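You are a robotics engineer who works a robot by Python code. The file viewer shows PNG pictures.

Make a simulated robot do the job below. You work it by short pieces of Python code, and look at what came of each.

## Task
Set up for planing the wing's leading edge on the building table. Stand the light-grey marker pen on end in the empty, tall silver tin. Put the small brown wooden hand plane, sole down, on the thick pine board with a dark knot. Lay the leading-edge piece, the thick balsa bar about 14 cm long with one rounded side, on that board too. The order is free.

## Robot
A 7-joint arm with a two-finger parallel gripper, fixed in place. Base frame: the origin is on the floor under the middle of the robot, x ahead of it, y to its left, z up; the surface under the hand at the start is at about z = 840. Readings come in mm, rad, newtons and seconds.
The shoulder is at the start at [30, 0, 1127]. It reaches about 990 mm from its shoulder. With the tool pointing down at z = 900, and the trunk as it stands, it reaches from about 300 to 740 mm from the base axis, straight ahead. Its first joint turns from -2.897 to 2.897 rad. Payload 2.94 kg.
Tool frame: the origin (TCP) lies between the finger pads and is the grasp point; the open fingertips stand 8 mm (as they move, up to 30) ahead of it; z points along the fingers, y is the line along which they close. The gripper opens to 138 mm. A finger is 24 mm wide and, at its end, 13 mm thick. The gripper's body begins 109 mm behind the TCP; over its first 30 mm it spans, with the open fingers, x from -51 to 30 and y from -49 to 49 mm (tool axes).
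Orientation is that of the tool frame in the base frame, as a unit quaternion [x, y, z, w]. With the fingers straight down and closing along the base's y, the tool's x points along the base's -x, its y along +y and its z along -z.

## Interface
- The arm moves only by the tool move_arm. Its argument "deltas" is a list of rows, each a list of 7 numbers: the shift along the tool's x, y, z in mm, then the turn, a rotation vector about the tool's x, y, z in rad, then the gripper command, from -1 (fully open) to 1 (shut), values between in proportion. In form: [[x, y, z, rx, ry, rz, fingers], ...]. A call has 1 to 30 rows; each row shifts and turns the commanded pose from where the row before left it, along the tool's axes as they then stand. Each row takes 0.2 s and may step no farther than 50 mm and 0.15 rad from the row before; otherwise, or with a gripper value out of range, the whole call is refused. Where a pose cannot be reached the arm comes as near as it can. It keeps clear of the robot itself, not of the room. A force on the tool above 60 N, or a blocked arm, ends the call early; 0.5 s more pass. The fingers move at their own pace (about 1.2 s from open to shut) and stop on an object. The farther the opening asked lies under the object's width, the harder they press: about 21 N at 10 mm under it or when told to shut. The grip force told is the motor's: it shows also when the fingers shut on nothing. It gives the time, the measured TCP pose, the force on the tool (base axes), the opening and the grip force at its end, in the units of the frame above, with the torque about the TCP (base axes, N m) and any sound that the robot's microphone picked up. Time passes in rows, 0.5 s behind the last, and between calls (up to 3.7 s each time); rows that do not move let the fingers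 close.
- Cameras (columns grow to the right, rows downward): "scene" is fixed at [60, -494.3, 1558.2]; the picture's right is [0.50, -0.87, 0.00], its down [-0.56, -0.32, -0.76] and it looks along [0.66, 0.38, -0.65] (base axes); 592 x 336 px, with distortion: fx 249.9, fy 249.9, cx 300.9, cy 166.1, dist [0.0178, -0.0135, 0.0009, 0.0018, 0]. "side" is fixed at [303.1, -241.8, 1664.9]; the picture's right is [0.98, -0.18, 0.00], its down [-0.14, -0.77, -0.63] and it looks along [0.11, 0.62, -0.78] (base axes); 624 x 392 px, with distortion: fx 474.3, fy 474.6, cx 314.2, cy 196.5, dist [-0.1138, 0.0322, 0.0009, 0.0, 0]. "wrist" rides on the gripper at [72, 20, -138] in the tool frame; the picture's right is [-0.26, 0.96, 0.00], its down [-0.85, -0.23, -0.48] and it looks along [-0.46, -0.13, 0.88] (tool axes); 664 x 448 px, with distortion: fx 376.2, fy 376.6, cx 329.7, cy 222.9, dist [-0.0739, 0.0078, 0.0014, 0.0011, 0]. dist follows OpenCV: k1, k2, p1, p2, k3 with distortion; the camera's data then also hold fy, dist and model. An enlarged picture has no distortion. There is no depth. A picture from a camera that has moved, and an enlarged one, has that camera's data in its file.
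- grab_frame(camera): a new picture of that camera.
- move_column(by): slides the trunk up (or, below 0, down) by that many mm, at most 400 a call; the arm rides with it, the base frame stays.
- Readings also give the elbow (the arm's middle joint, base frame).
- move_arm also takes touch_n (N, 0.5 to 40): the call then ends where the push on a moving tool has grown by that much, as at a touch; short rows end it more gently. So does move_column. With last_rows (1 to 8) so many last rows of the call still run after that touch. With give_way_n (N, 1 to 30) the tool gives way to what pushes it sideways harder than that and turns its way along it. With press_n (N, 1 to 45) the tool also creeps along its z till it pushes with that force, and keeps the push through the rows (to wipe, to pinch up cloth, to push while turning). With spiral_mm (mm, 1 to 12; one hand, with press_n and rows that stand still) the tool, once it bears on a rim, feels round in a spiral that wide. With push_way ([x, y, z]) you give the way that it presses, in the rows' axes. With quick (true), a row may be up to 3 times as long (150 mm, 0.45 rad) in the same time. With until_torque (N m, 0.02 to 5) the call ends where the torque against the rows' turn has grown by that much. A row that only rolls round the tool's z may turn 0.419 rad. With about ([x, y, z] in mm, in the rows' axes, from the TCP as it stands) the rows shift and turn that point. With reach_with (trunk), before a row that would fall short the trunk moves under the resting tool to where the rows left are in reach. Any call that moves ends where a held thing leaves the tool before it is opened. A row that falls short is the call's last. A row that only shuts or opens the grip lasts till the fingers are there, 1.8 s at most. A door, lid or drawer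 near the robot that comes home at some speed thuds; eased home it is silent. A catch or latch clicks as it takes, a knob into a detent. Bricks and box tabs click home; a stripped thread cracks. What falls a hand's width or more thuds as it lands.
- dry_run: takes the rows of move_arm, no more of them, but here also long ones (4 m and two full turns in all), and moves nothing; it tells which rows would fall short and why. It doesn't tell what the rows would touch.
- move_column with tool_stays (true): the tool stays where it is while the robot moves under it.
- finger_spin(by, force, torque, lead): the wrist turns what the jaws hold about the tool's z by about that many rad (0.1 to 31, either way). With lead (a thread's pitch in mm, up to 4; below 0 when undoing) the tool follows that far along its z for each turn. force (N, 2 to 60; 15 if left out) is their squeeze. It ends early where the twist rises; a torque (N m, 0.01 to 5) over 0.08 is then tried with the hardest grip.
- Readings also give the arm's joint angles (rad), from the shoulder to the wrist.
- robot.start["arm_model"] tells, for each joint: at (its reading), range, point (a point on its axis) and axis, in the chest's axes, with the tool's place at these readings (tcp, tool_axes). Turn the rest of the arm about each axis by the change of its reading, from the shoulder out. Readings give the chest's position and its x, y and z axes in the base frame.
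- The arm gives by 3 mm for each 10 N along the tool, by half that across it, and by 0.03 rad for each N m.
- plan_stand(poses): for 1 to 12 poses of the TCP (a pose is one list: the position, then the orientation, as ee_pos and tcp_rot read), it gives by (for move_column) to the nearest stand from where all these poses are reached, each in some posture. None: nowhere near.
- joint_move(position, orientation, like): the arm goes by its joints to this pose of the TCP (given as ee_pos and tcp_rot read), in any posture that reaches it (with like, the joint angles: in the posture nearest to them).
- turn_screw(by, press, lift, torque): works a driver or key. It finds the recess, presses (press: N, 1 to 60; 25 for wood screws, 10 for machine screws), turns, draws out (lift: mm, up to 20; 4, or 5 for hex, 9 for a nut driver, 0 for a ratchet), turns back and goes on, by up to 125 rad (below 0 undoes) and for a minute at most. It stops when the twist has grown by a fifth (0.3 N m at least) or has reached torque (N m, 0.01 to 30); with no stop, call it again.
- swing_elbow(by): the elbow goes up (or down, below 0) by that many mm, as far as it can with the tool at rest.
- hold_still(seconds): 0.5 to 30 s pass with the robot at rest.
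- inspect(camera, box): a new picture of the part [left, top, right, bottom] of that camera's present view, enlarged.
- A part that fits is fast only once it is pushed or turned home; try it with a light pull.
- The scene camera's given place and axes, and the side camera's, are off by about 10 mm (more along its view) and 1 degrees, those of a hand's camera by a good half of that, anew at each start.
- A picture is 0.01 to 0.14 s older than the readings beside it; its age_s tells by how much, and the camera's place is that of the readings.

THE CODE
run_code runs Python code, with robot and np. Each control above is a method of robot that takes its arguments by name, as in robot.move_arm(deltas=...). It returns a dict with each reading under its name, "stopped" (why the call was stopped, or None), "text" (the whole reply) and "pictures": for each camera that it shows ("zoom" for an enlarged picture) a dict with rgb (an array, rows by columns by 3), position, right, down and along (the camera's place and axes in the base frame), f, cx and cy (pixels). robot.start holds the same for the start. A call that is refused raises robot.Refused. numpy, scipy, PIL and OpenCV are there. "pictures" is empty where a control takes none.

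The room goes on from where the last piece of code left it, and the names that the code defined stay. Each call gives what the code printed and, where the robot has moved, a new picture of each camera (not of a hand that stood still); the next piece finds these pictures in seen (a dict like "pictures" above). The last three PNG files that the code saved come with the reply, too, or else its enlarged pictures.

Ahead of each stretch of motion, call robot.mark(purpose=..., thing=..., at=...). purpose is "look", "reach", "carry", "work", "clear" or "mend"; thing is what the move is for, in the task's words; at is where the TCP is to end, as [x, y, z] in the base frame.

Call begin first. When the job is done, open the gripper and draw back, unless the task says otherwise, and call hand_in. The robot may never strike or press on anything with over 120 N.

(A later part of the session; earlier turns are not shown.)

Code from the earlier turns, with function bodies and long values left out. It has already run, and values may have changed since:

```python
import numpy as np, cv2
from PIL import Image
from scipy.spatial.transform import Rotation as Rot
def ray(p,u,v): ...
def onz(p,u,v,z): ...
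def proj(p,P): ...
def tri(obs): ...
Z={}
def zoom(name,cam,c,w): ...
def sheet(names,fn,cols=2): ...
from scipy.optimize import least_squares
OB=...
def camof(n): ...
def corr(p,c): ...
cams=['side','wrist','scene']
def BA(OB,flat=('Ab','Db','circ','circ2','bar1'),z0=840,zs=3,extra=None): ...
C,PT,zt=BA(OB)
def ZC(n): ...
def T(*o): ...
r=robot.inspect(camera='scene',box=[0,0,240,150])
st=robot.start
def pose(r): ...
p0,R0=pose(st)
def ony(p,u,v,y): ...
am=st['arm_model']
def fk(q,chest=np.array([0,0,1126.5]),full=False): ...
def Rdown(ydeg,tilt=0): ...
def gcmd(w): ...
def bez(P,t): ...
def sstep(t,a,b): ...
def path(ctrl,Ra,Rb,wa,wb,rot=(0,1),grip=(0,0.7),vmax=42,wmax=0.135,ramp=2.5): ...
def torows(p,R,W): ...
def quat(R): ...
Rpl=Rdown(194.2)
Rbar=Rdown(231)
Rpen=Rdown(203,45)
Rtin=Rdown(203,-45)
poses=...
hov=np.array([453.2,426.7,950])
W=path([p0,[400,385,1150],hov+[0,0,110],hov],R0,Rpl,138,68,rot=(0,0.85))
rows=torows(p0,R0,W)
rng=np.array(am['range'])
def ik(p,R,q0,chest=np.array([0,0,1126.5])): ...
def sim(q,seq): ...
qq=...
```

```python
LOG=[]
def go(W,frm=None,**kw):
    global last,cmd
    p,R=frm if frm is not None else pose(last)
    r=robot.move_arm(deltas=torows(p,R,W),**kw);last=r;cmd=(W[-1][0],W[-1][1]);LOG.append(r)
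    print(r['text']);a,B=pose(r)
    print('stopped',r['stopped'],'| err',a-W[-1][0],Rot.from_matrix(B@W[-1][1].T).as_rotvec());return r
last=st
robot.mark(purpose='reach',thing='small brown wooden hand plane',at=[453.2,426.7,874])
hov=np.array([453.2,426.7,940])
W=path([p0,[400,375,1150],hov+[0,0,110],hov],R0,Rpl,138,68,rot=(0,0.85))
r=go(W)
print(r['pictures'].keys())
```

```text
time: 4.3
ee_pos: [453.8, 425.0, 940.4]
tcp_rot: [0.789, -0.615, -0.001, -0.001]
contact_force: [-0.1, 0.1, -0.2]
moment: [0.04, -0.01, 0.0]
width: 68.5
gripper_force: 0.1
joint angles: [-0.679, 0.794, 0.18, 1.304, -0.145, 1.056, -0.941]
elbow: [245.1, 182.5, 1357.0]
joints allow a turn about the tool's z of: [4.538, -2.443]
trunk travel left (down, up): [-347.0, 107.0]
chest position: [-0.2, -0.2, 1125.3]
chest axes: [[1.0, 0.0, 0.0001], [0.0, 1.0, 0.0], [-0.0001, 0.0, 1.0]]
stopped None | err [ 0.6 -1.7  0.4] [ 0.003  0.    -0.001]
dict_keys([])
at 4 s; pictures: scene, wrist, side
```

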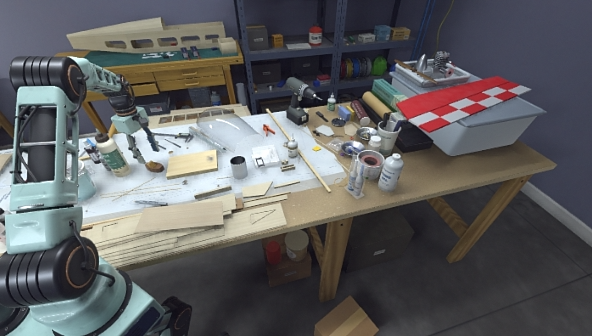

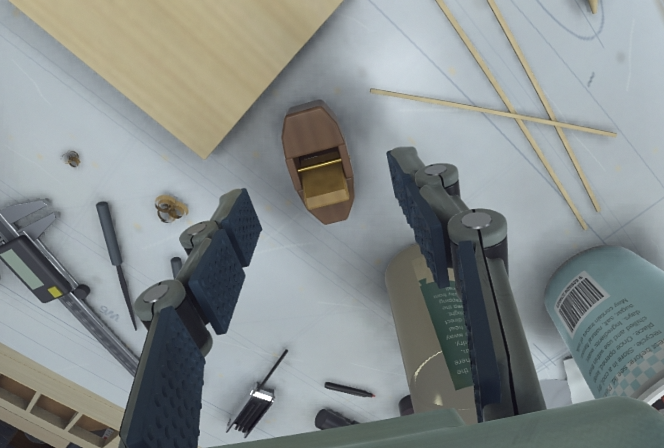

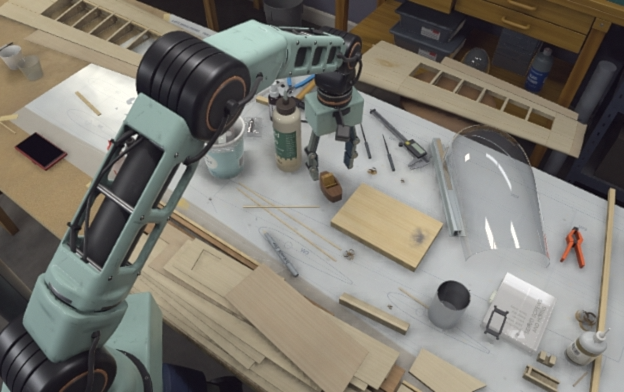

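```python
Z['h1_wrist']=seen['wrist'];POSE={}
for n in list(Z):
    if camof(n)=='wrist': POSE[n]=(0,pose(st))
POSE['h1_wrist']=(1,pose(last))
def wz(name,c,w,k):
    zoom(name,'wrist',c,w);POSE[name]=(k,pose(last))
wz('h1a_wrist',(315,165),250,1)
wz('h1b_wrist',(530,150),250,1)
zoom('h1_side','side',(332,160),104)
for k in ('B','st1','pin'): print(k,proj(ZC('h1a_wrist'),PT[k]))
for P in ([450.57,390.1,862.8],[471.67,395.4,862.4],[435.2,463.1,862.3],[450.7,466.9,861.9],[438.0,412,862.3],[473.7,420.8,861.8]): print(proj(ZC('h1a_wrist'),P))
```

```text
B [ 65.496 200.093]
st1 [498.788  18.348]
pin [443.833 196.392]
[373.634  63.526]
[277.842  89.928]
[439.192 360.334]
[378.045 373.888]
[430.449 161.456]
[276.268 200.942]
at 4 s; pictures: 037_zoom.png, 038_zoom.png, 039_zoom.png
```

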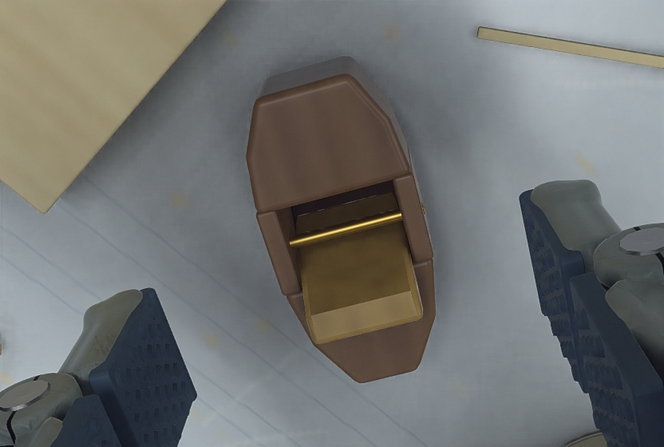

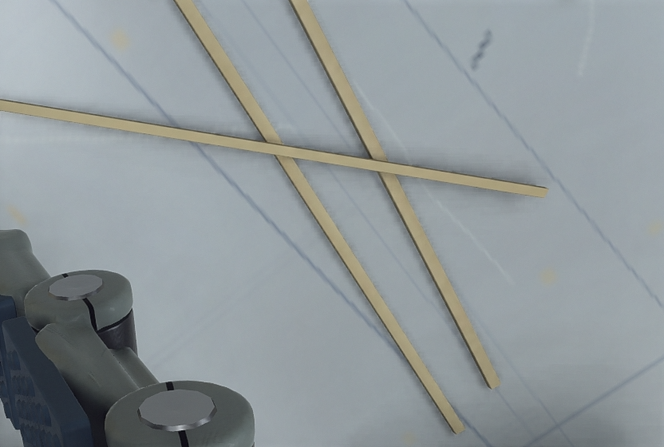

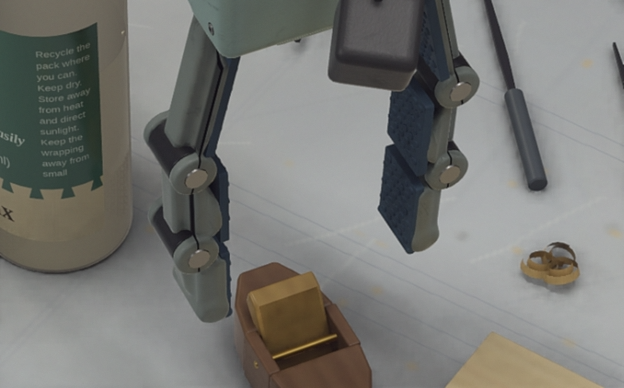

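```python
OB['B'].append(('h1a_wrist',45,212));OB['st1'].append(('h1a_wrist',478,33));OB['pin'].append(('h1a_wrist',424,210))
OB['p1']=[('pl_side',316,260),('pl_wrist',185,279),('h1a_wrist',352,73)]
OB['p2']=[('pl_side',371,240),('pl_wrist',219,342),('h1a_wrist',255,100)]
OB['p3']=[('pl_side',238,119),('pl_wrist',471,153),('h1a_wrist',418,370)]
OB['p4']=[('pl_side',277,106),('pl_wrist',493,203),('h1a_wrist',358,383)]
OB['p5']=[('pl_side',271,220),('pl_wrist',263,213),('h1a_wrist',412,174)]
OB['p6']=[('pl_side',361,189),('pl_wrist',321,326),('h1a_wrist',257,213)]
OB['s5']=[('tub_wrist',71,192),('h1b_wrist',495,386),('o2_side',458,358)]
OB['s6']=[('tub_wrist',105,196),('h1b_wrist',459,431),('o2_side',464,348)]
OB['s7']=[('pen_scene',60,158),('h1b_wrist',547,192)]
# fingertip corners: (picture,u,v,sx,sy,width,key of tip length)
FT=[('fl_wrist',405,54,1,-1,138,0),('fl_wrist',488,211,-1,-1,138,0),('fr_wrist',197,64,1,1,138,0),('fr_wrist',209,260,-1,1,138,0),
('h1a_wrist',155,289,1,-1,68.5,1),('h1a_wrist',197,397,-1,-1,68.5,1),('h1a_wrist',518,194,1,1,68.5,1),('h1a_wrist',542,313,-1,1,68.5,1),
('h1_side',409,254,1,-1,68.5,1),('h1_side',378,207,-1,-1,68.5,1)]
POSE['h1_side']=(1,pose(last))
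FLAT=['Ab','Db','circ','circ2','bar1']
def camx(n,C,D):
    q=corr(Z[n],C[camof(n)])
    if camof(n)=='wrist' and POSE[n][0]<len(D):
        k,(p,R)=POSE[n];S=Rot.from_rotvec(D[k][3:]).as_matrix()
        q['position']=p+D[k][:3]+S@(q['position']-p)
        for a in ('right','down','along'): q[a]=S@q[a]
    return q
def BA2(verbose=True):
    global C,PT,zt,D,TIP
    keys=list(OB);npose=max(v[0] for v in POSE.values())+1;nt=max(f[6] for f in FT)+1
    o1=19;o2=o1+6*npose;o3=o2+2*nt+1
    x0=np.concatenate([np.zeros(18),[840],np.zeros(6*npose),[20,0]*nt,[11.5]]+[tri([(Z[n],u,v) for n,u,v in OB[k]])[0] for k in keys])
    def unpack(x): return {c:x[6*i:6*i+6] for i,c in enumerate(cams)},x[o1:o2].reshape(-1,6),x[o2:o3-1].reshape(-1,2),x[o3-1],{k:x[o3+3*j:o3+3*j+3] for j,k in enumerate(keys)}
    def res(x,show=False):
        C,D,TIP,hw,P=unpack(x);r=[];cache={}
        def cam(n):
            if n not in cache: cache[n]=camx(n,C,D)
            return cache[n]
        for c in cams:
            s=0.6 if c=='wrist' else 1
            r+=list(C[c][:3]/(np.array([6,6,10])*s));r+=list(C[c][3:]/(0.012*s))
        r+=list((D/np.array([.5,.5,.5,.002,.002,.002])).ravel())
        for k in keys:
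            e=[(proj(cam(n),P[k])-[u,v]) for n,u,v in OB[k]];r+=list(np.ravel(e)/1.5)
            if show: print(k,P[k],np.round(e,1).tolist())
            if k in FLAT: r.append((P[k][2]-x[18])/0.5)
        for n,u,v,sx,sy,w,t in FT:
            k,(p,R)=POSE[n];S=Rot.from_rotvec(D[k][3:]).as_matrix()
            e=proj(cam(n),p+D[k][:3]+S@R@np.array([sx*hw,sy*(w/2+TIP[t][1]),TIP[t][0]]))-[u,v];r+=list(e/2.5)
            if show: print('ft',n,e)
        r+=list(TIP[:,1]/1.5);r.append((TIP[0,0]-8)/0.7);r.append((hw-11.7)/0.7);r.append((x[18]-840)/4)
        return np.array(r)
    s=least_squares(res,x0,x_scale='jac');C,D,TIP,hw,PT=unpack(s.x);zt=s.x[18]
    print('cost',s.cost,'zt',zt,'hw',hw);print(C);print(D);print(TIP)
    if verbose: res(s.x,True)
BA2()
def ZC(n): return camx(n,C,D)
```

```text
cost 35.33404851885649 zt 837.4616459249327 hw 11.9726532676905
{'side': array([-2.722,  0.02 ,  6.537,  0.004, -0.007,  0.   ]), 'wrist': array([3.014, 0.316, 1.528, 0.001, 0.007, 0.001]), 'scene': array([-1.123, -1.15 ,  4.711, -0.021,  0.012,  0.008])}
[[ 0.048 -0.115  0.148  0.    -0.001 -0.001]
 [-0.039  0.088 -0.094 -0.    -0.     0.001]]
[[ 7.917 -0.59 ]
 [31.456  0.663]]
A [434.889 333.505 854.537] [[-0.1, -0.6], [0.0, 0.7], [-0.1, 1.3]]
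B [526.36  424.977 853.846] [[-1.2, -0.4], [1.2, 1.6], [1.1, 1.0], [0.4, -0.3]]
C [667.41  284.299 853.669] [[0.3, -0.0], [-0.1, -0.1], [-0.3, 0.1]]
D [575.365 192.657 854.018] [[0.5, 0.2], [0.1, 0.3], [-0.8, 0.5]]
Ab [435.206 334.247 837.468] [[-0.5, -0.8], [-0.0, 0.4], [0.6, 0.9]]
Db [575.667 192.699 837.433] [[-0.1, 0.4], [0.1, 0.4], [-0.4, -0.1]]
pentip [294.13  343.665 842.919] [[1.3, 0.3], [-0.3, -0.7], [-0.7, -1.0]]
penend [344.852 224.397 842.872] [[-0.6, 1.1], [0.5, 0.5], [-0.8, -0.6]]
st1 [422.516 388.219 837.803] [[0.3, -0.4], [0.6, -1.3], [0.5, -2.1], [-0.1, -1.1]]
st2 [536.706 164.707 837.149] [[0.2, -0.7], [-0.3, -0.1], [0.5, 0.8]]
st3 [444.524 271.404 837.384] [[-0.2, 0.2], [0.1, 0.1], [0.0, -0.2]]
st4 [428.759 246.822 836.829] [[-0.4, 0.1], [0.1, 0.1], [0.3, -0.2]]
circ [339.33  301.593 837.438] [[-0.2, -0.3], [0.1, 0.6], [-0.4, 1.3]]
circ2 [560.686 107.527 837.505] [[0.1, -0.0], [-0.0, -0.4], [0.3, -0.4]]
bar1 [414.786 154.468 837.425] [[-0.3, -0.2], [-0.1, 0.2], [0.4, 0.1]]
bar2 [519.564  68.67  857.283] [[0.3, 0.2], [-0.1, -0.6], [-0.3, -1.0]]
pin [435.809 425.491 854.97 ] [[-0.0, -0.8], [0.7, -0.3], [-0.4, -0.2], [-0.2, -1.3]]
tinc [606.376  95.57  911.604] [[-0.2, 0.0], [0.1, 0.1], [0.4, -0.1]]
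p1 [452.052 392.945 860.997] [[0.9, -0.4], [-2.4, -0.5], [-0.2, 1.9]]
p2 [473.419 398.424 859.854] [[0.0, 1.9], [0.0, 1.3], [0.8, 1.0]]
p3 [437.044 466.464 859.898] [[0.8, 0.1], [-0.0, -0.1], [0.4, 0.2]]
p4 [452.404 470.154 859.495] [[-0.4, 1.2], [0.6, 0.7], [0.3, 0.1]]
p5 [439.127 415.111 860.956] [[-0.7, -1.3], [-0.6, -0.7], [-1.0, -0.3]]
p6 [475.087 424.056 859.965] [[-0.4, -0.4], [0.1, -0.2], [-0.4, -0.3]]
s5 [247.532 474.699 837.054] [[0.6, -0.2], [0.2, -0.4], [1.0, -0.2]]
s6 [253.569 489.868 837.281] [[-0.0, 0.1], [-0.1, -0.2], [-0.9, -0.7]]
s7 [257.026 415.637 841.659] [[0.2, 0.1], [0.1, 0.1]]
ft fl_wrist [ 1.979 -1.269]
ft fl_wrist [ 5.3   -0.211]
ft fr_wrist [1.578 0.988]
ft fr_wrist [5.178 0.025]
ft h1a_wrist [-6.595  0.489]
ft h1a_wrist [-4.651 -0.73 ]
ft h1a_wrist [-5.325  1.196]
ft h1a_wrist [-5.003 -0.645]
ft h1_side [-0.422 -0.677]
ft h1_side [0.601 1.979]
at 4 s; pictures: none, as the robot has not moved
```

```python
gp=np.array([454.7,429.8,874.0])
robot.mark(purpose='reach',thing='small brown wooden hand plane',at=gp.tolist())
p,R=pose(last)
r=go(path([p,gp+[0,0,30],gp],R,Rpl,68,68,vmax=25,ramp=2))
```

```text
time: 5.7
ee_pos: [455.1, 431.6, 874.1]
tcp_rot: [0.789, -0.615, -0.001, -0.001]
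contact_force: [-0.6, 0.2, 0.0]
moment: [-0.03, 0.0, -0.02]
width: 68.5
gripper_force: 0.0
joint angles: [-0.689, 0.899, 0.171, 1.312, -0.164, 0.941, -0.923]
elbow: [259.1, 198.2, 1324.3]
joints allow a turn about the tool's z of: [4.538, -2.443]
trunk travel left (down, up): [-347.0, 107.0]
chest position: [-0.0, -0.1, 1125.3]
chest axes: [[1.0, 0.0, -0.0001], [0.0, 1.0, -0.0001], [0.0001, 0.0001, 1.0]]
stopped None | err [0.4 1.8 0.1] [ 0.003  0.    -0.001]
at 6 s; pictures: scene, wrist, side
```

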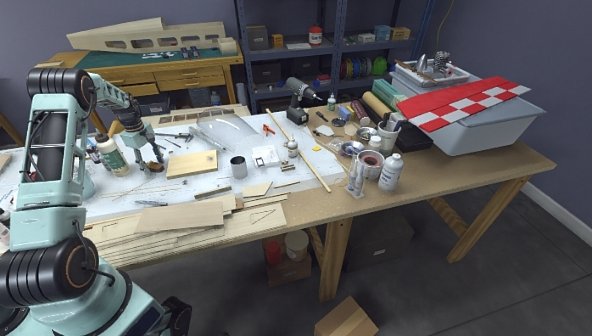

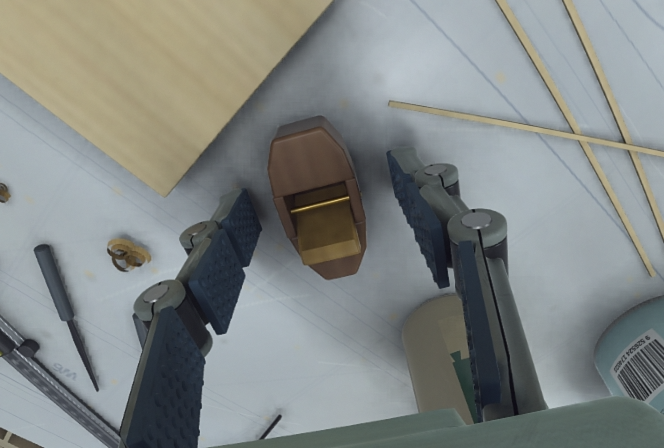

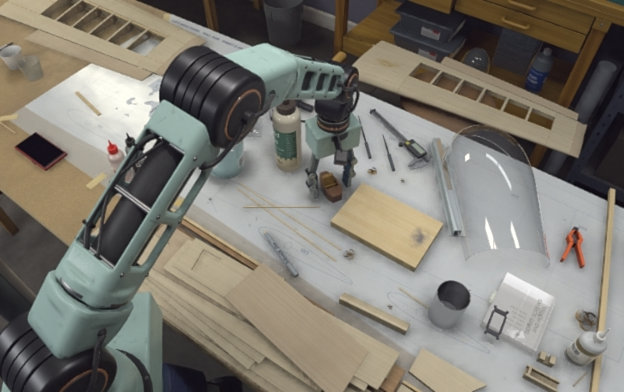

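```python
wz('h2a_wrist',(300,185),300,2)
zoom('h2_side','side',(332,180),104);POSE['h2_side']=(2,pose(last))
def grip(w,n=1):
    global last
    r=robot.move_arm(deltas=[[0,0,0,0,0,0,gcmd(w)]]*n);last=r;LOG.append(r);print(r['text']);return r
grip(25)
wz('h3a_wrist',(315,185),250,2)
```

```text
time: 6.5
ee_pos: [455.2, 431.5, 874.2]
tcp_rot: [0.789, -0.615, -0.001, -0.001]
contact_force: [-0.3, -0.6, 1.0]
mean force: [-0.24, -0.31, 0.08]
moment: [0.0, 0.0, 0.06]
width: 38.0
gripper_force: 21.1
joint angles: [-0.689, 0.899, 0.171, 1.312, -0.164, 0.941, -0.925]
elbow: [259.1, 198.2, 1324.3]
joints allow a turn about the tool's z of: [4.538, -2.443]
trunk travel left (down, up): [-347.0, 107.0]
chest position: [-0.1, -0.2, 1125.3]
chest axes: [[1.0, 0.0, 0.0], [0.0, 1.0, 0.0], [0.0, 0.0, 1.0]]
at 6 s; pictures: scene, wrist, side, 042_zoom.png, 043_zoom.png, 045_zoom.png
```

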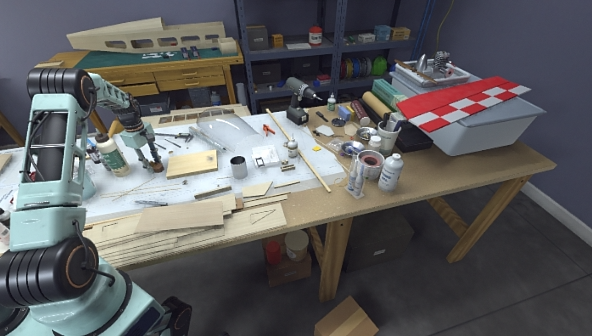

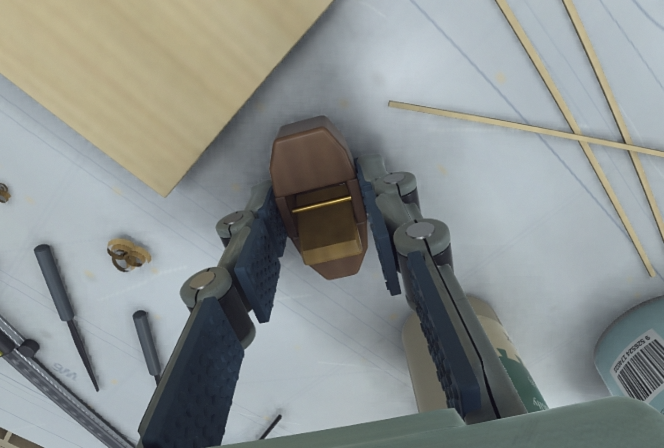

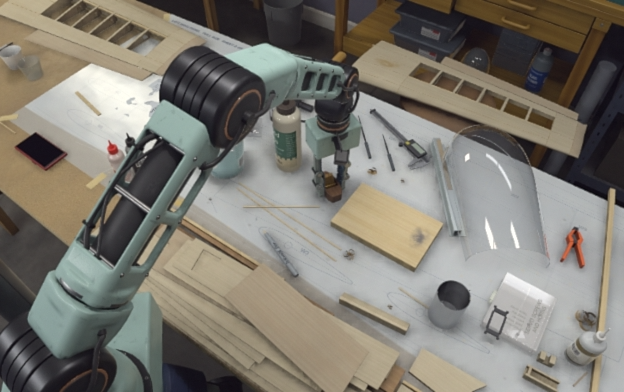

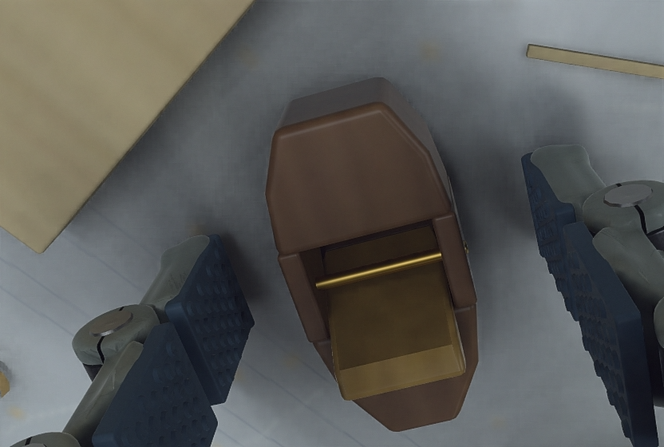

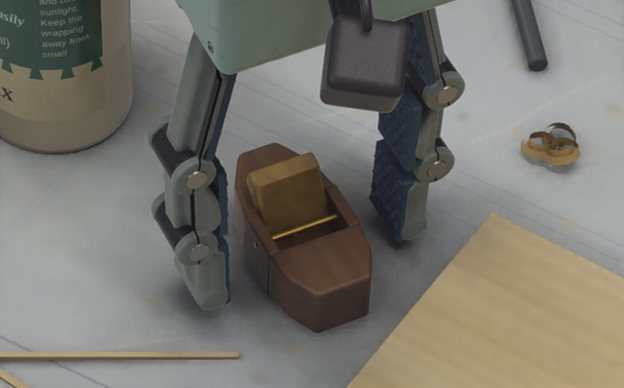

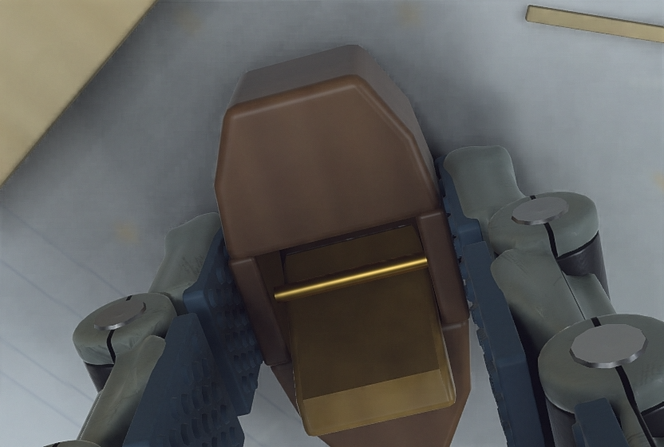

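```python
A=PT['A'].copy();e1=PT['D']-A;e1[2]=0;e1/=np.linalg.norm(e1);e2=np.array([-e1[1],e1[0],0])
pp=A+55*e1+93*e2;pp[2]=874.2+16.7;Rb=Rdown(225);print(pp)
robot.mark(purpose='carry',thing='small brown wooden hand plane',at=pp.tolist())
p,R=pose(last)
r=go(path([p,p+[0,0,75],pp+[0,0,65],pp+[0,0,6]],R,Rb,25,25,rot=(0.15,0.9),vmax=30))
```

```text
[539.577 360.236 890.9  ]
time: 8.8
ee_pos: [539.6, 360.0, 896.1]
tcp_rot: [0.925, -0.381, 0.003, -0.001]
contact_force: [-0.4, 0.8, -0.8]
moment: [0.02, -0.02, 0.0]
width: 38.0
gripper_force: 20.3
joint angles: [-0.456, 0.93, 0.288, 1.203, -0.272, 1.042, -1.587]
elbow: [303.6, 146.3, 1313.5]
joints allow a turn about the tool's z of: [5.236, -1.745]
trunk travel left (down, up): [-347.0, 107.0]
chest position: [-0.0, -0.1, 1125.3]
chest axes: [[1.0, 0.0, -0.0002], [0.0, 1.0, -0.0001], [0.0002, 0.0001, 1.0]]
stopped None | err [ 0.023 -0.236 -0.8  ] [-0.    -0.006  0.004]
at 9 s; pictures: scene, wrist, side
```

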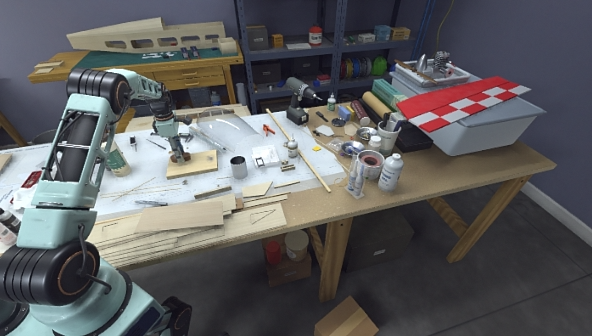

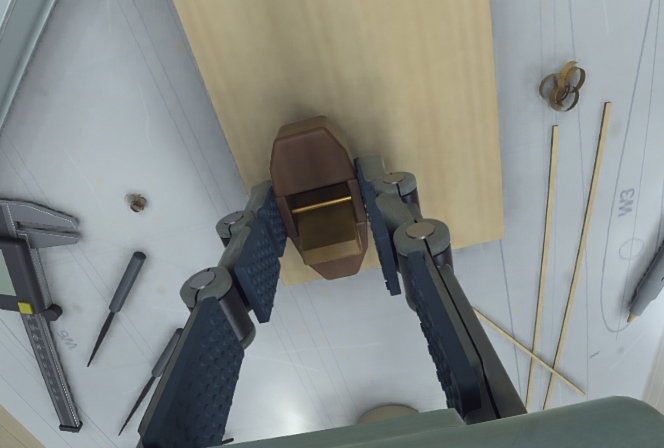

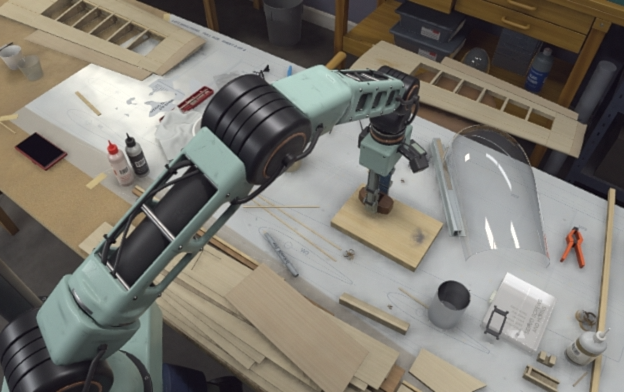

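```python
Z['h4_wrist']=seen['wrist'];POSE['h4_wrist']=(3,pose(last))
wz('h4a_wrist',(470,215),380,3)
def down(d,n,w,touch):
    global last
    p,R=pose(last)
    r=robot.move_arm(deltas=[[float(v) for v in np.r_[R.T@np.array([0,0,-d/n]),0,0,0,gcmd(w)]]]*n,touch_n=touch);last=r;LOG.append(r);print(r['text']);print(r['stopped']);return r
r=down(9,5,25,2.5)
```

```text
time: 10.0
ee_pos: [540.3, 360.1, 894.3]
tcp_rot: [0.924, -0.382, 0.002, -0.001]
contact_force: [0.0, 0.9, 0.2]
moment: [0.03, 0.04, -0.01]
width: 38.0
gripper_force: 20.7
joint angles: [-0.457, 0.934, 0.288, 1.203, -0.272, 1.038, -1.585]
elbow: [303.3, 145.9, 1312.2]
joints allow a turn about the tool's z of: [5.236, -1.745]
trunk travel left (down, up): [-347.0, 107.0]
chest position: [-0.1, -0.2, 1125.3]
chest axes: [[1.0, 0.0, 0.0], [0.0, 1.0, 0.0], [0.0, 0.0, 1.0]]
stopped in row 4: the force on the tool changed by as much as was asked; the commanded pose now lies on the row's line, as far along as the tool got
stopped in row 4: the force on the tool changed by as much as was asked; the commanded pose now lies on the row's line, as far along as the tool got
at 10 s; pictures: scene, wrist, side, 049_zoom.png
```

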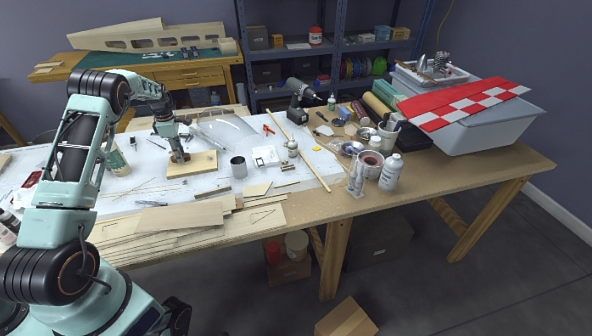

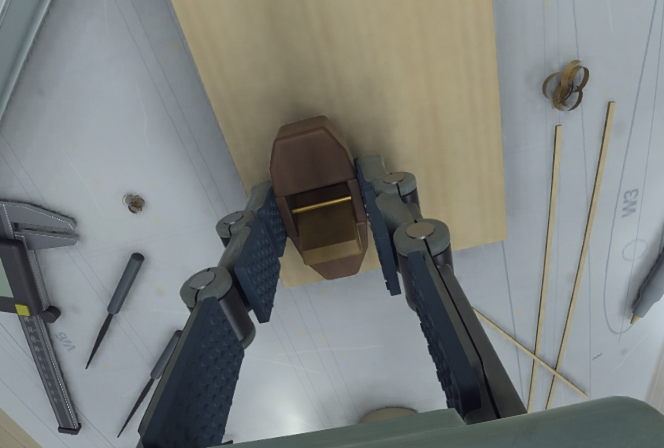

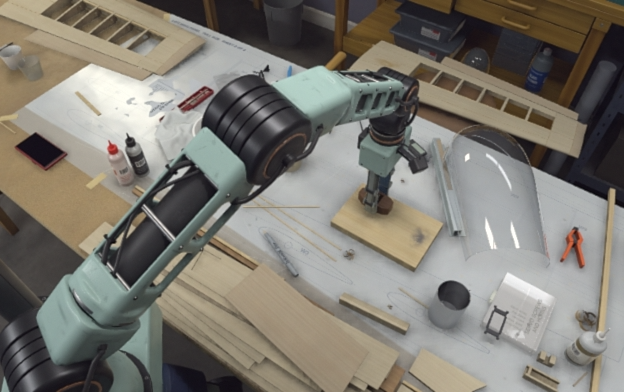

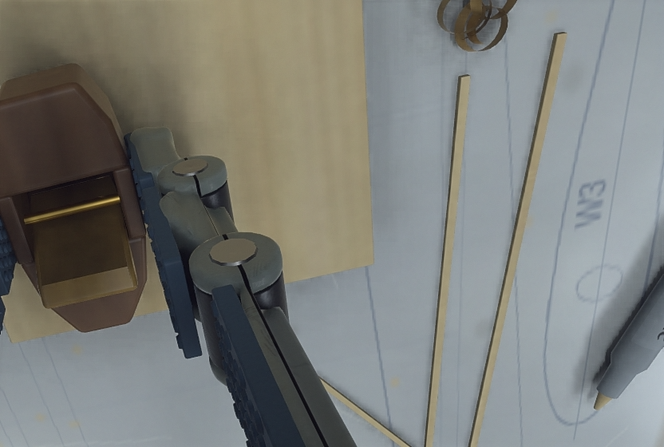

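```python
zoom('h5_scene','scene',(183,158),98);POSE['h5_scene']=(3,pose(last))
zoom('h5_side','side',(378,204),104);POSE['h5_side']=(3,pose(last))
OB['A'].append(('h4a_wrist',373,265));OB['B'].append(('h4a_wrist',11,343));OB['st3'].append(('h4a_wrist',464,76));OB['st4'].append(('h4a_wrist',560,33));OB['circ'].append(('h4a_wrist',597,283));OB['pentip'].append(('h4a_wrist',597,408))
OB['B'].append(('h2a_wrist',41,253));OB['st1'].append(('h2a_wrist',528,51));OB['pin'].append(('h2a_wrist',465,247))
for k,uv in dict(p1=(383,102),p2=(274,131),p3=(457,419),p4=(394,432),p5=(453,212),p6=(279,256)).items(): OB[k].append(('h2a_wrist',)+uv)
BA2()
```

```text
cost 44.559430541088346 zt 836.9358168720861 hw 12.024324026994101
{'side': array([-2.833,  1.166,  5.084,  0.005, -0.007, -0.001]), 'wrist': array([ 2.896,  0.137,  0.836, -0.   ,  0.008,  0.001]), 'scene': array([ 0.621, -0.242,  3.545, -0.019,  0.012,  0.007])}
[[-0.04  -0.118  0.111  0.    -0.    -0.001]
 [ 0.249  0.455 -0.259  0.    -0.001  0.002]
 [-0.155 -0.408  0.307 -0.    -0.    -0.   ]
 [-0.044  0.065 -0.092  0.     0.001 -0.001]]
[[ 7.899 -0.317]
 [31.422  0.769]]
A [434.951 333.9   854.882] [[-0.7, -1.4], [0.3, 0.7], [-0.9, 0.9], [0.1, -1.3]]
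B [526.647 425.513 854.08 ] [[-1.4, -0.8], [1.4, 1.7], [0.8, 0.9], [0.9, 0.4], [0.6, -0.9], [-0.6, -0.4]]
C [668.186 284.584 853.688] [[0.3, -0.0], [-0.1, -0.0], [-0.3, 0.2]]
D [576.061 192.699 853.867] [[0.5, 0.2], [0.1, 0.3], [-0.8, 0.6]]
Ab [435.637 334.549 836.99 ] [[-0.4, -0.7], [0.1, 0.3], [0.8, 1.0]]
Db [576.501 192.821 836.972] [[-0.0, 0.5], [0.4, 0.2], [-0.2, 0.1]]
pentip [294.268 343.703 842.298] [[1.4, 0.8], [-0.8, -0.7], [-0.3, -0.8], [-0.7, 1.5]]
penend [345.144 224.331 842.416] [[-0.6, 1.1], [0.5, 0.5], [-0.7, -0.6]]
st1 [422.762 388.676 837.66 ] [[0.1, -0.9], [1.1, -1.4], [0.3, -2.2], [-0.0, -0.3], [-0.3, -1.4]]
st2 [537.377 164.671 836.9  ] [[0.1, -0.7], [-0.3, -0.1], [0.5, 0.8]]
st3 [444.706 271.025 837.708] [[-0.5, 0.4], [-1.0, 0.5], [0.0, -0.3], [-0.5, 0.5]]
st4 [428.767 246.444 837.439] [[-1.0, -0.1], [-1.1, 0.5], [-0.1, -0.6], [-0.6, -0.0]]
circ [339.735 301.801 836.652] [[0.2, -0.1], [0.8, 0.7], [0.1, 1.5], [1.2, 0.6]]
circ2 [561.506 107.417 837.075] [[0.2, 0.2], [0.2, -0.6], [0.4, -0.3]]
bar1 [415.276 154.32  836.942] [[-0.3, -0.2], [0.0, 0.1], [0.5, 0.1]]
bar2 [520.253  68.419 857.   ] [[0.3, 0.2], [-0.1, -0.6], [-0.3, -1.0]]
pin [436.208 425.906 854.603] [[0.2, -0.6], [0.7, -0.3], [-0.1, -0.1], [-0.8, -1.5], [0.7, 0.4]]
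tinc [607.145  95.407 911.514] [[-0.2, -0.1], [0.0, 0.0], [0.4, -0.1]]
p1 [452.617 393.313 860.523] [[1.5, -0.0], [-2.3, -0.4], [-1.2, 1.9], [1.2, 0.1]]
p2 [473.798 398.723 859.665] [[0.1, 2.0], [-0.2, 1.2], [0.9, 0.8], [-0.1, 0.5]]
p3 [437.465 467.045 859.517] [[1.1, 0.2], [0.3, -0.1], [-0.4, -0.1], [1.0, 0.1]]
p4 [452.539 470.558 859.502] [[-0.8, 1.2], [0.3, 0.5], [0.8, -0.2], [-0.9, 0.5]]
p5 [439.448 415.458 860.715] [[-0.6, -1.2], [-0.8, -0.7], [-1.1, -0.4], [0.1, 0.3]]
p6 [475.248 424.456 860.103] [[-0.9, -0.8], [0.1, -0.3], [0.4, -0.0], [-1.0, -0.5]]
s5 [247.403 475.001 837.106] [[0.6, -0.2], [0.1, -0.4], [0.9, -0.4]]
s6 [253.44  490.197 837.362] [[-0.0, 0.1], [-0.1, -0.2], [-1.0, -0.9]]
s7 [256.879 415.844 841.492] [[-0.1, -0.0], [-0.0, -0.0]]
ft fl_wrist [ 2.098 -1.177]
ft fl_wrist [ 5.524 -0.212]
ft fr_wrist [1.721 0.998]
ft fr_wrist [ 5.193 -0.055]
ft h1a_wrist [-6.509  0.521]
ft h1a_wrist [-4.507 -0.68 ]
ft h1a_wrist [-5.342  1.237]
ft h1a_wrist [-5.034 -0.581]
ft h1_side [-0.155 -0.594]
ft h1_side [0.796 1.971]
at 10 s; pictures: 052_zoom.png, 053_zoom.png
```

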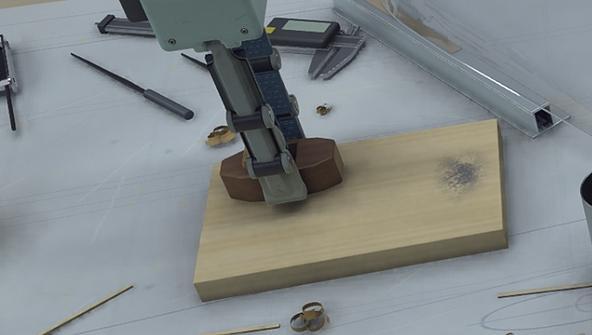

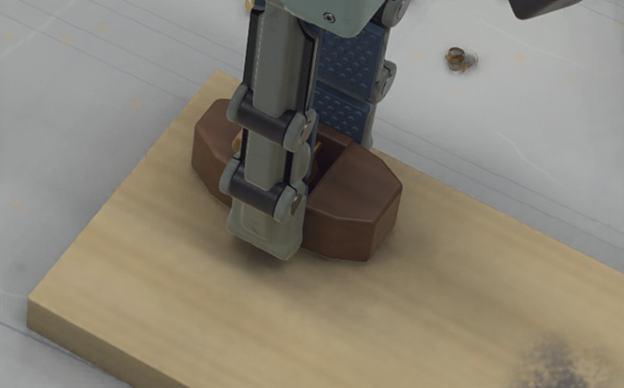

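```python
b0=PT['bar1'].copy();ax=PT['bar2']-b0;ax[2]=0;ax/=np.linalg.norm(ax);nn=np.array([-ax[1],ax[0],0]);print(np.degrees(np.arctan2(ax[1],ax[0])))
def bf(p): return np.array([(p-b0)@ax,(p-b0)@nn,p[2]-zt])
print('shaving',bf(T(('bar_side',403,158),('bar_wrist',397,300),('bar_scene',321,133))))
print('sheet corner',bf(T(('o3_side',96,287),('bar_wrist',84,379),('bar_scene',419,177))))
zoom('sh_side','side',(345,330),190)
print('top sheet corner',[bf(onz(ZC('bar_scene'),343,224,z)) for z in (855,865,875)])
print('strip end',bf(T(('bar_side',76,202),('bar_wrist',265,38))))
print('tri piece',bf(T(('bar_wrist',180,443),('bar_scene',462,144))))
```

```text
-39.29316524447577
[508.895 128.5   838.509] [0.2 0.1 0.3]
shaving [88.804 39.305  1.573]
[496.303  29.187 861.463] [0.4 0.4 0.4]
sheet corner [141.953 -45.529  24.527]
top sheet corner [array([ 91.869, -60.651,  18.064]), array([ 92.518, -70.12 ,  28.064]), array([ 93.168, -79.589,  38.064])]
[400.81  129.733 844.926] [0.2 0.2]
strip end [  4.375 -28.19    7.99 ]
[542.327  36.656 844.806] [0. 0.]
tri piece [172.842 -10.603   7.87 ]
at 10 s; pictures: 054_zoom.png
```

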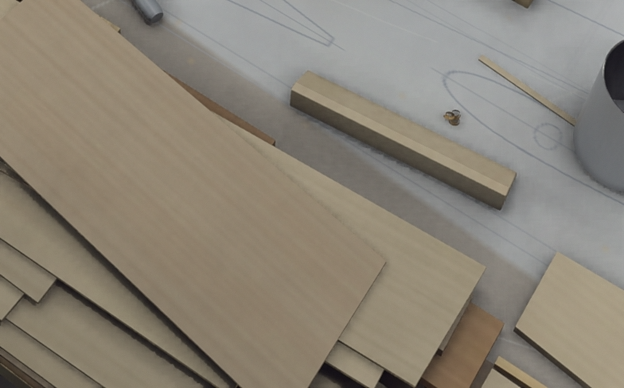

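```python
p,R=pose(last)
robot.mark(purpose='clear',thing='small brown wooden hand plane',at=p.tolist())
grip(56)
bc=b0+66.5*ax+12.3*nn;Rbar=Rdown(230.8)
robot.mark(purpose='reach',thing='leading-edge piece, the thick balsa bar',at=[float(bc[0]),float(bc[1]),869])
p,R=pose(last);h=np.array([bc[0],bc[1],912.])
r=go(path([p,p+[0,0,90],p+[0,0,110],h+[0,0,90],h+[0,0,60],h],R,Rbar,56,42,rot=(0.25,0.85),grip=(0.35,0.6)))
wz('b1_wrist',(315,150),380,4)
```

```text
time: 10.5
ee_pos: [540.3, 360.0, 894.2]
tcp_rot: [0.924, -0.382, 0.002, -0.001]
contact_force: [0.6, -0.1, 0.2]
mean force: [0.42, -0.01, 0.17]
moment: [0.0, -0.01, 0.02]
width: 56.4
gripper_force: 0.1
joint angles: [-0.457, 0.934, 0.288, 1.203, -0.272, 1.038, -1.585]
elbow: [303.3, 145.9, 1312.2]
joints allow a turn about the tool's z of: [5.236, -1.745]
trunk travel left (down, up): [-347.0, 107.0]
chest position: [-0.1, -0.2, 1125.3]
chest axes: [[1.0, 0.0, 0.0], [0.0, 1.0, 0.0], [0.0, 0.0, 1.0]]
time: 13.1
ee_pos: [471.5, 123.0, 913.0]
tcp_rot: [0.942, -0.336, -0.003, 0.002]
contact_force: [0.1, 0.3, 1.0]
moment: [0.02, -0.02, -0.02]
width: 41.8
gripper_force: 0.0
joint angles: [-0.007, 0.525, 0.325, 1.918, -0.239, 0.74, -1.988]
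elbow: [239.9, 10.9, 1421.9]
joints allow a turn about the tool's z of: [6.109, -1.745]
trunk travel left (down, up): [-347.0, 107.0]
chest position: [0.1, -0.2, 1125.3]
chest axes: [[1.0, 0.0, -0.0003], [0.0, 1.0, 0.0], [0.0003, 0.0, 1.0]]
stopped None | err [-3.031  1.274  1.   ] [-0.002  0.007 -0.001]
at 13 s; pictures: scene, wrist, side, 057_zoom.png
```

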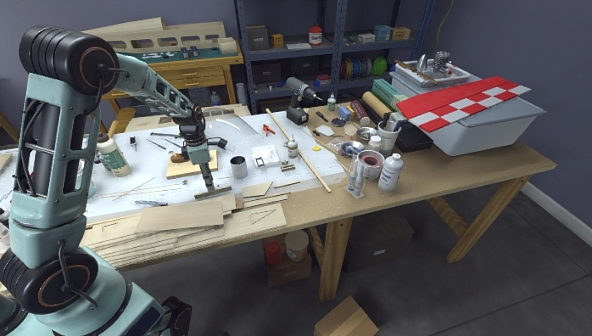

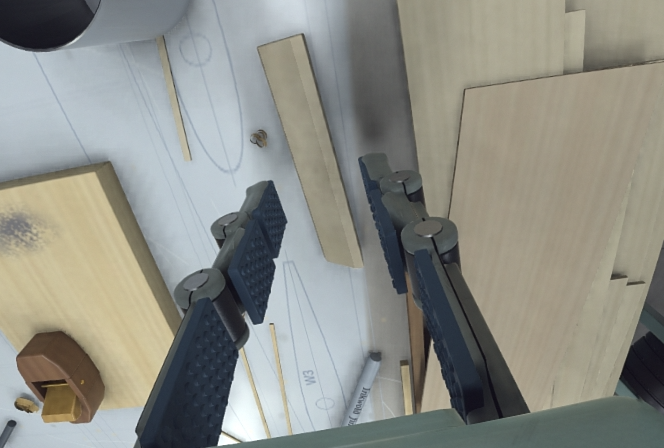

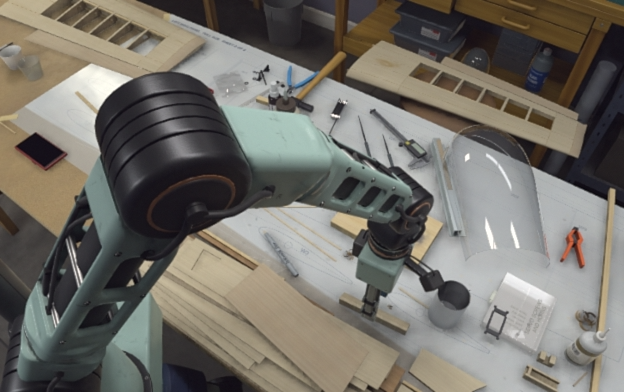

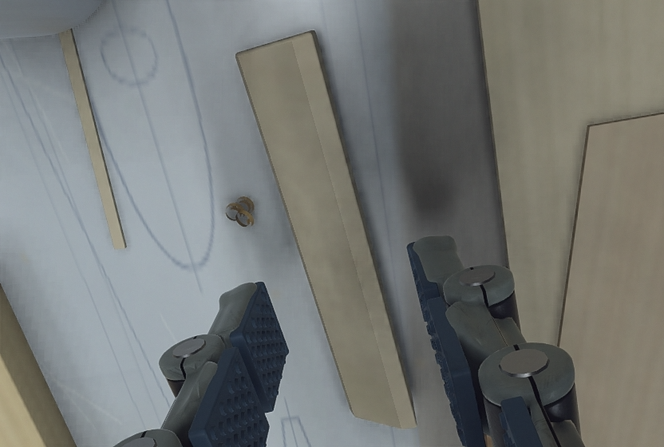

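```python
Z['b1f_wrist']=seen['wrist'];POSE['b1f_wrist']=(4,pose(last))
OB['bar2'].append(('b1_wrist',313,32));OB['st2'].append(('b1_wrist',120,247));OB['circ2'].append(('b1_wrist',129,55))
OB['bar3']=[('bar_side',107,105),('bar_wrist',350,81),('bar_scene',176,193),('b1_wrist',416,427)]
OB['bar4']=[('bar_side',137,71),('bar_wrist',434,80),('b1_wrist',355,415)]
OB['bar5']=[('bar_side',521,260),('bar_wrist',310,391),('b1_wrist',237,55)]
OB['shv']=[('bar_side',403,158),('bar_wrist',397,300),('bar_scene',321,133),('b1_wrist',241,211)]
OB['D'].append(('b1f_wrist',93,171));OB['Db'].append(('b1f_wrist',109,161))
FT+= [('b1_wrist',264,282,1,-1,41.8,2),('b1_wrist',288,352,-1,-1,41.8,2),('b1_wrist',406,245,1,1,41.8,2)]
BA2()
p,R=pose(last)
for k in ('bar2','bar3','bar4','bar5','shv'): print(k,R.T@(PT[k]-p))
zoom('b1_scene','scene',(212,185),98);POSE['b1_scene']=(4,pose(last))
zoom('b1_side','side',(374,303),104);POSE['b1_side']=(4,pose(last))
# commanded pose, rebuilt from the rows sent so far
def H(p,R): M=np.eye(4);M[:3,:3]=R;M[:3,3]=p;return M
inv=np.linalg.inv
Mc=H(hov,Rpl)
Mc=Mc@inv(H(*pose(LOG[0])))@H(gp,Rpl)
Mc=Mc@inv(H(*pose(LOG[2])))@H(pp+[0,0,6],Rb)
Mc[2,3]=894.3
Mc=Mc@inv(H(*pose(LOG[5])))@H(h,Rbar)
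print(Mc[:3,3],p-Mc[:3,3],Rot.from_matrix(R@Mc[:3,:3].T).as_rotvec())
```

```text
cost 52.30575090462329 zt 836.3938355635996 hw 12.025779075085406
{'side': array([-2.355,  1.68 ,  4.491,  0.006, -0.007, -0.003]), 'wrist': array([ 2.635,  0.02 ,  1.325, -0.001,  0.009, -0.   ]), 'scene': array([ 1.615, -0.622,  3.161, -0.019,  0.011,  0.006])}
[[-0.191 -0.161  0.15  -0.     0.    -0.001]
 [ 0.419  0.34  -0.274 -0.    -0.001  0.002]
 [-0.007 -0.481  0.318 -0.    -0.    -0.   ]
 [ 0.2    0.094 -0.197  0.     0.    -0.001]
 [-0.417  0.213  0.077  0.     0.001  0.002]]
[[ 7.882 -0.541]
 [31.256  0.647]
 [42.535  1.271]]
A [435.306 333.952 854.529] [[-0.8, -1.5], [0.2, 0.7], [-0.9, 0.9], [0.1, -1.3]]
B [526.79  425.753 853.776] [[-1.7, -0.6], [1.4, 1.6], [0.5, 1.0], [0.9, 0.3], [0.3, -0.8], [-0.7, -0.5]]
C [668.962 285.059 853.278] [[0.3, 0.1], [0.0, 0.1], [-0.4, 0.2]]
D [577.428 193.035 853.21 ] [[1.4, 0.1], [0.6, 0.9], [-0.3, 0.3], [1.7, 0.7]]
Ab [436.078 334.665 836.46 ] [[-0.4, -0.7], [0.2, 0.3], [0.8, 1.1]]
Db [577.495 193.024 836.411] [[0.2, 0.7], [0.5, 0.4], [-0.0, 0.0], [0.3, 0.6]]
pentip [294.552 343.541 841.854] [[1.5, 0.5], [-1.0, -0.8], [-0.2, -0.8], [-0.9, 1.5]]
penend [345.688 224.212 841.841] [[-0.5, 0.9], [0.4, 0.4], [-0.5, -0.5]]
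st1 [423.04  388.791 837.257] [[-0.0, -1.0], [1.2, -1.5], [0.2, -2.2], [-0.1, -0.4], [-0.3, -1.5]]
st2 [538.245 164.803 836.337] [[0.2, -0.6], [-0.3, -0.1], [0.6, 0.9], [-0.0, 0.2]]
st3 [445.181 271.123 837.311] [[-0.6, 0.3], [-1.0, 0.5], [-0.1, -0.3], [-0.5, 0.3]]
st4 [429.278 246.521 836.999] [[-1.1, -0.3], [-1.1, 0.4], [-0.2, -0.6], [-0.6, -0.2]]
circ [340.12  301.709 836.157] [[0.2, -0.3], [0.6, 0.5], [0.2, 1.5], [1.0, 0.4]]
circ2 [562.609 107.453 836.497] [[0.6, 0.5], [0.1, -0.3], [0.7, -0.3], [0.1, 0.7]]
bar1 [415.999 154.258 836.387] [[-0.3, -0.3], [-0.1, 0.0], [0.7, 0.1]]
bar2 [520.757  68.407 856.824] [[-1.0, 0.0], [-1.2, -0.9], [-0.7, -0.8], [-1.6, -0.8]]
pin [436.417 426.031 854.234] [[0.2, -0.6], [0.7, -0.3], [-0.2, -0.1], [-0.9, -1.5], [0.7, 0.4]]
tinc [608.132  95.623 911.08 ] [[-0.3, -0.0], [0.1, 0.1], [0.4, -0.0]]
p1 [452.882 393.467 860.151] [[1.4, -0.1], [-2.3, -0.4], [-1.2, 1.9], [1.2, 0.1]]
p2 [474.043 398.908 859.327] [[-0.1, 2.0], [-0.2, 1.2], [0.8, 0.8], [-0.1, 0.5]]
p3 [437.593 467.175 859.166] [[1.1, 0.3], [0.3, -0.0], [-0.4, -0.1], [1.0, 0.1]]
p4 [452.659 470.708 859.164] [[-0.8, 1.3], [0.3, 0.5], [0.8, -0.1], [-0.9, 0.5]]
p5 [439.673 415.589 860.342] [[-0.7, -1.2], [-0.8, -0.7], [-1.2, -0.4], [0.1, 0.3]]
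p6 [475.445 424.636 859.777] [[-1.0, -0.7], [0.1, -0.3], [0.4, -0.0], [-1.1, -0.5]]
s5 [247.48  474.815 836.725] [[0.6, -0.2], [0.1, -0.5], [1.0, -0.5]]
s6 [253.493 490.019 836.994] [[0.0, 0.1], [-0.1, -0.3], [-0.9, -1.0]]
s7 [257.005 415.702 841.004] [[-0.0, -0.0], [-0.0, -0.0]]
bar3 [416.399 154.551 857.036] [[0.1, 0.4], [0.1, -0.1], [-0.4, -0.6], [0.0, -0.0]]
bar4 [431.118 172.652 840.661] [[0.3, 1.0], [0.5, 0.1], [0.1, 1.0]]
bar5 [535.78   87.202 841.137] [[-0.3, -0.9], [-0.1, -0.5], [0.2, -0.9]]
shv [510.034 128.607 837.583] [[1.0, 0.1], [0.6, 0.3], [0.2, 0.5], [1.1, 0.7]]
ft fl_wrist [ 1.933 -2.436]
ft fl_wrist [ 5.425 -0.838]
ft fr_wrist [2.234 1.483]
ft fr_wrist [5.262 0.94 ]
ft h1a_wrist [-6.548  0.003]
ft h1a_wrist [-4.567 -0.765]
ft h1a_wrist [-5.101  1.275]
ft h1a_wrist [-4.969 -0.14 ]
ft h1_side [-0.31  -0.593]
ft h1_side [0.751 1.953]
ft b1_wrist [0.315 0.932]
ft b1_wrist [ 0.835 -1.716]
ft b1_wrist [0.5  1.46]
bar2 [72.929 10.772 55.926]
bar3 [-62.389  10.118  56.293]
bar4 [-62.377 -13.307  72.532]
bar5 [ 72.733 -13.378  71.474]
shv [ 26.611 -29.163  75.135]
[473.215 122.152 913.76 ] [-1.715  0.848 -0.76 ] [ 0.004  0.003 -0.002]
at 13 s; pictures: 059_zoom.png, 060_zoom.png
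```

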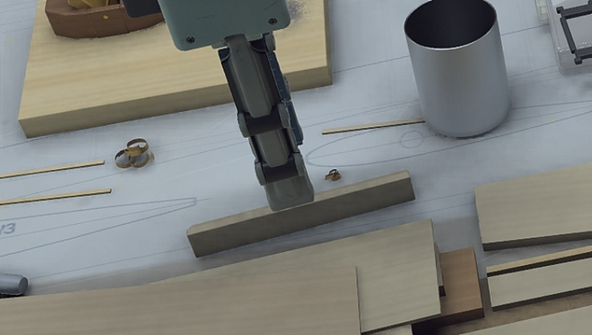

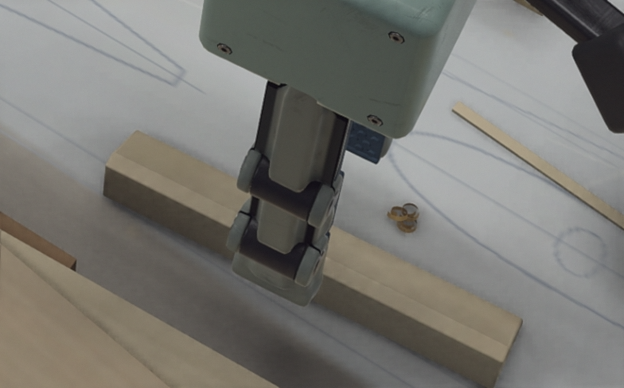

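```python
def tipf(n,u,v,x):
    c=corr(Z[n],C[camof(n)]);k,(p,R)=POSE[n];o,d=ray(c,u,v);o=R.T@(o-p);d=R.T@d;return o+d*(x-o[0])/d[0]
for n in ('fl_wrist','h1a_wrist','h2a_wrist','h3a_wrist','h4a_wrist','b1_wrist','b1f_wrist'):
    k,(p,R)=POSE[n];c=Z[n];print(n,c['f'],c['cx'],c['cy'],R.T@(c['position']-p),R.T@c['along'],R.T@c['right'])
for f in FT: print(f,tipf(f[0],f[1],f[2],12*f[3]))
print(tipf('b1f_wrist',272,180,12),tipf('b1f_wrist',359,158,12))
print(tipf('h2a_wrist',217,234,12),tipf('h2a_wrist',520,155,12),tipf('h2a_wrist',254,323,-12))
print(tipf('h3a_wrist',436,160,12),tipf('h4a_wrist',125,136,12))
p,R=pose(last)
print(R.T@(T(('b1_scene',270,212),('b1_side',232,271))-p),R.T@(T(('b1_scene',314,201),('b1_side',305,306))-p))
```

```text
fl_wrist 1373.5 1011.7 46.7 [  71.663   18.366 -138.837] [-0.461 -0.123  0.879] [-0.262  0.965 -0.002]
h1a_wrist 974.1 371.9 378.7 [  73.063   21.123 -139.313] [-0.46  -0.127  0.879] [-0.263  0.965  0.002]
h2a_wrist 806.6 399.4 309.2 [  73.191   20.227 -137.613] [-0.458 -0.125  0.88 ] [-0.262  0.965  0.   ]
h3a_wrist 977.6 372.0 325.9 [  73.191   20.227 -137.513] [-0.458 -0.125  0.88 ] [-0.262  0.965  0.   ]
h4a_wrist 612.4 85.1 239.5 [  74.331   21.284 -139.035] [-0.459 -0.124  0.88 ] [-0.264  0.964 -0.001]
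b1_wrist 626.7 359.5 353.1 [  75.511   20.731 -136.609] [-0.457 -0.125  0.88 ] [-0.262  0.965  0.001]
b1f_wrist 376.2 329.7 222.9 [  75.511   20.731 -136.609] [-0.457 -0.125  0.88 ] [-0.262  0.965  0.001]
('fl_wrist', 405, 54, 1, -1, 138, 0) [ 12.    -68.468   7.3  ]
('fl_wrist', 488, 211, -1, -1, 138, 0) [-12.    -69.196   7.917]
('fr_wrist', 197, 64, 1, 1, 138, 0) [12.    68.423  8.485]
('fr_wrist', 209, 260, -1, 1, 138, 0) [-12.     68.001   8.308]
('h1a_wrist', 155, 289, 1, -1, 68.5, 1) [ 12.    -33.426  30.414]
('h1a_wrist', 197, 397, -1, -1, 68.5, 1) [-12.    -33.787  30.39 ]
('h1a_wrist', 518, 194, 1, 1, 68.5, 1) [12.    35.825 31.316]
('h1a_wrist', 542, 313, -1, 1, 68.5, 1) [-12.     35.757  30.653]
('h1_side', 409, 254, 1, -1, 68.5, 1) [ 12.    -35.373  31.579]
('h1_side', 378, 207, -1, -1, 68.5, 1) [-12.    -34.787  29.951]
('b1_wrist', 264, 282, 1, -1, 41.8, 2) [ 12.    -22.393  43.554]
('b1_wrist', 288, 352, -1, -1, 41.8, 2) [-12.    -22.312  41.441]
('b1_wrist', 406, 245, 1, 1, 41.8, 2) [12.    22.145 44.024]
[ 12.    -22.804  44.281] [12.    22.862 43.701]
[ 12.    -35.273  34.733] [12.    35.462 35.447] [-12.    -34.864  34.094]
[12.    20.129 35.443] [12.    21.238 36.565]
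[441.924 101.907 881.535] [1. 1.]
[461.704  86.959 880.34 ] [0.1 0.1]
[-9.415 34.867 31.708] [15.365 33.916 32.791]
at 13 s; pictures: none, as the robot has not moved
```

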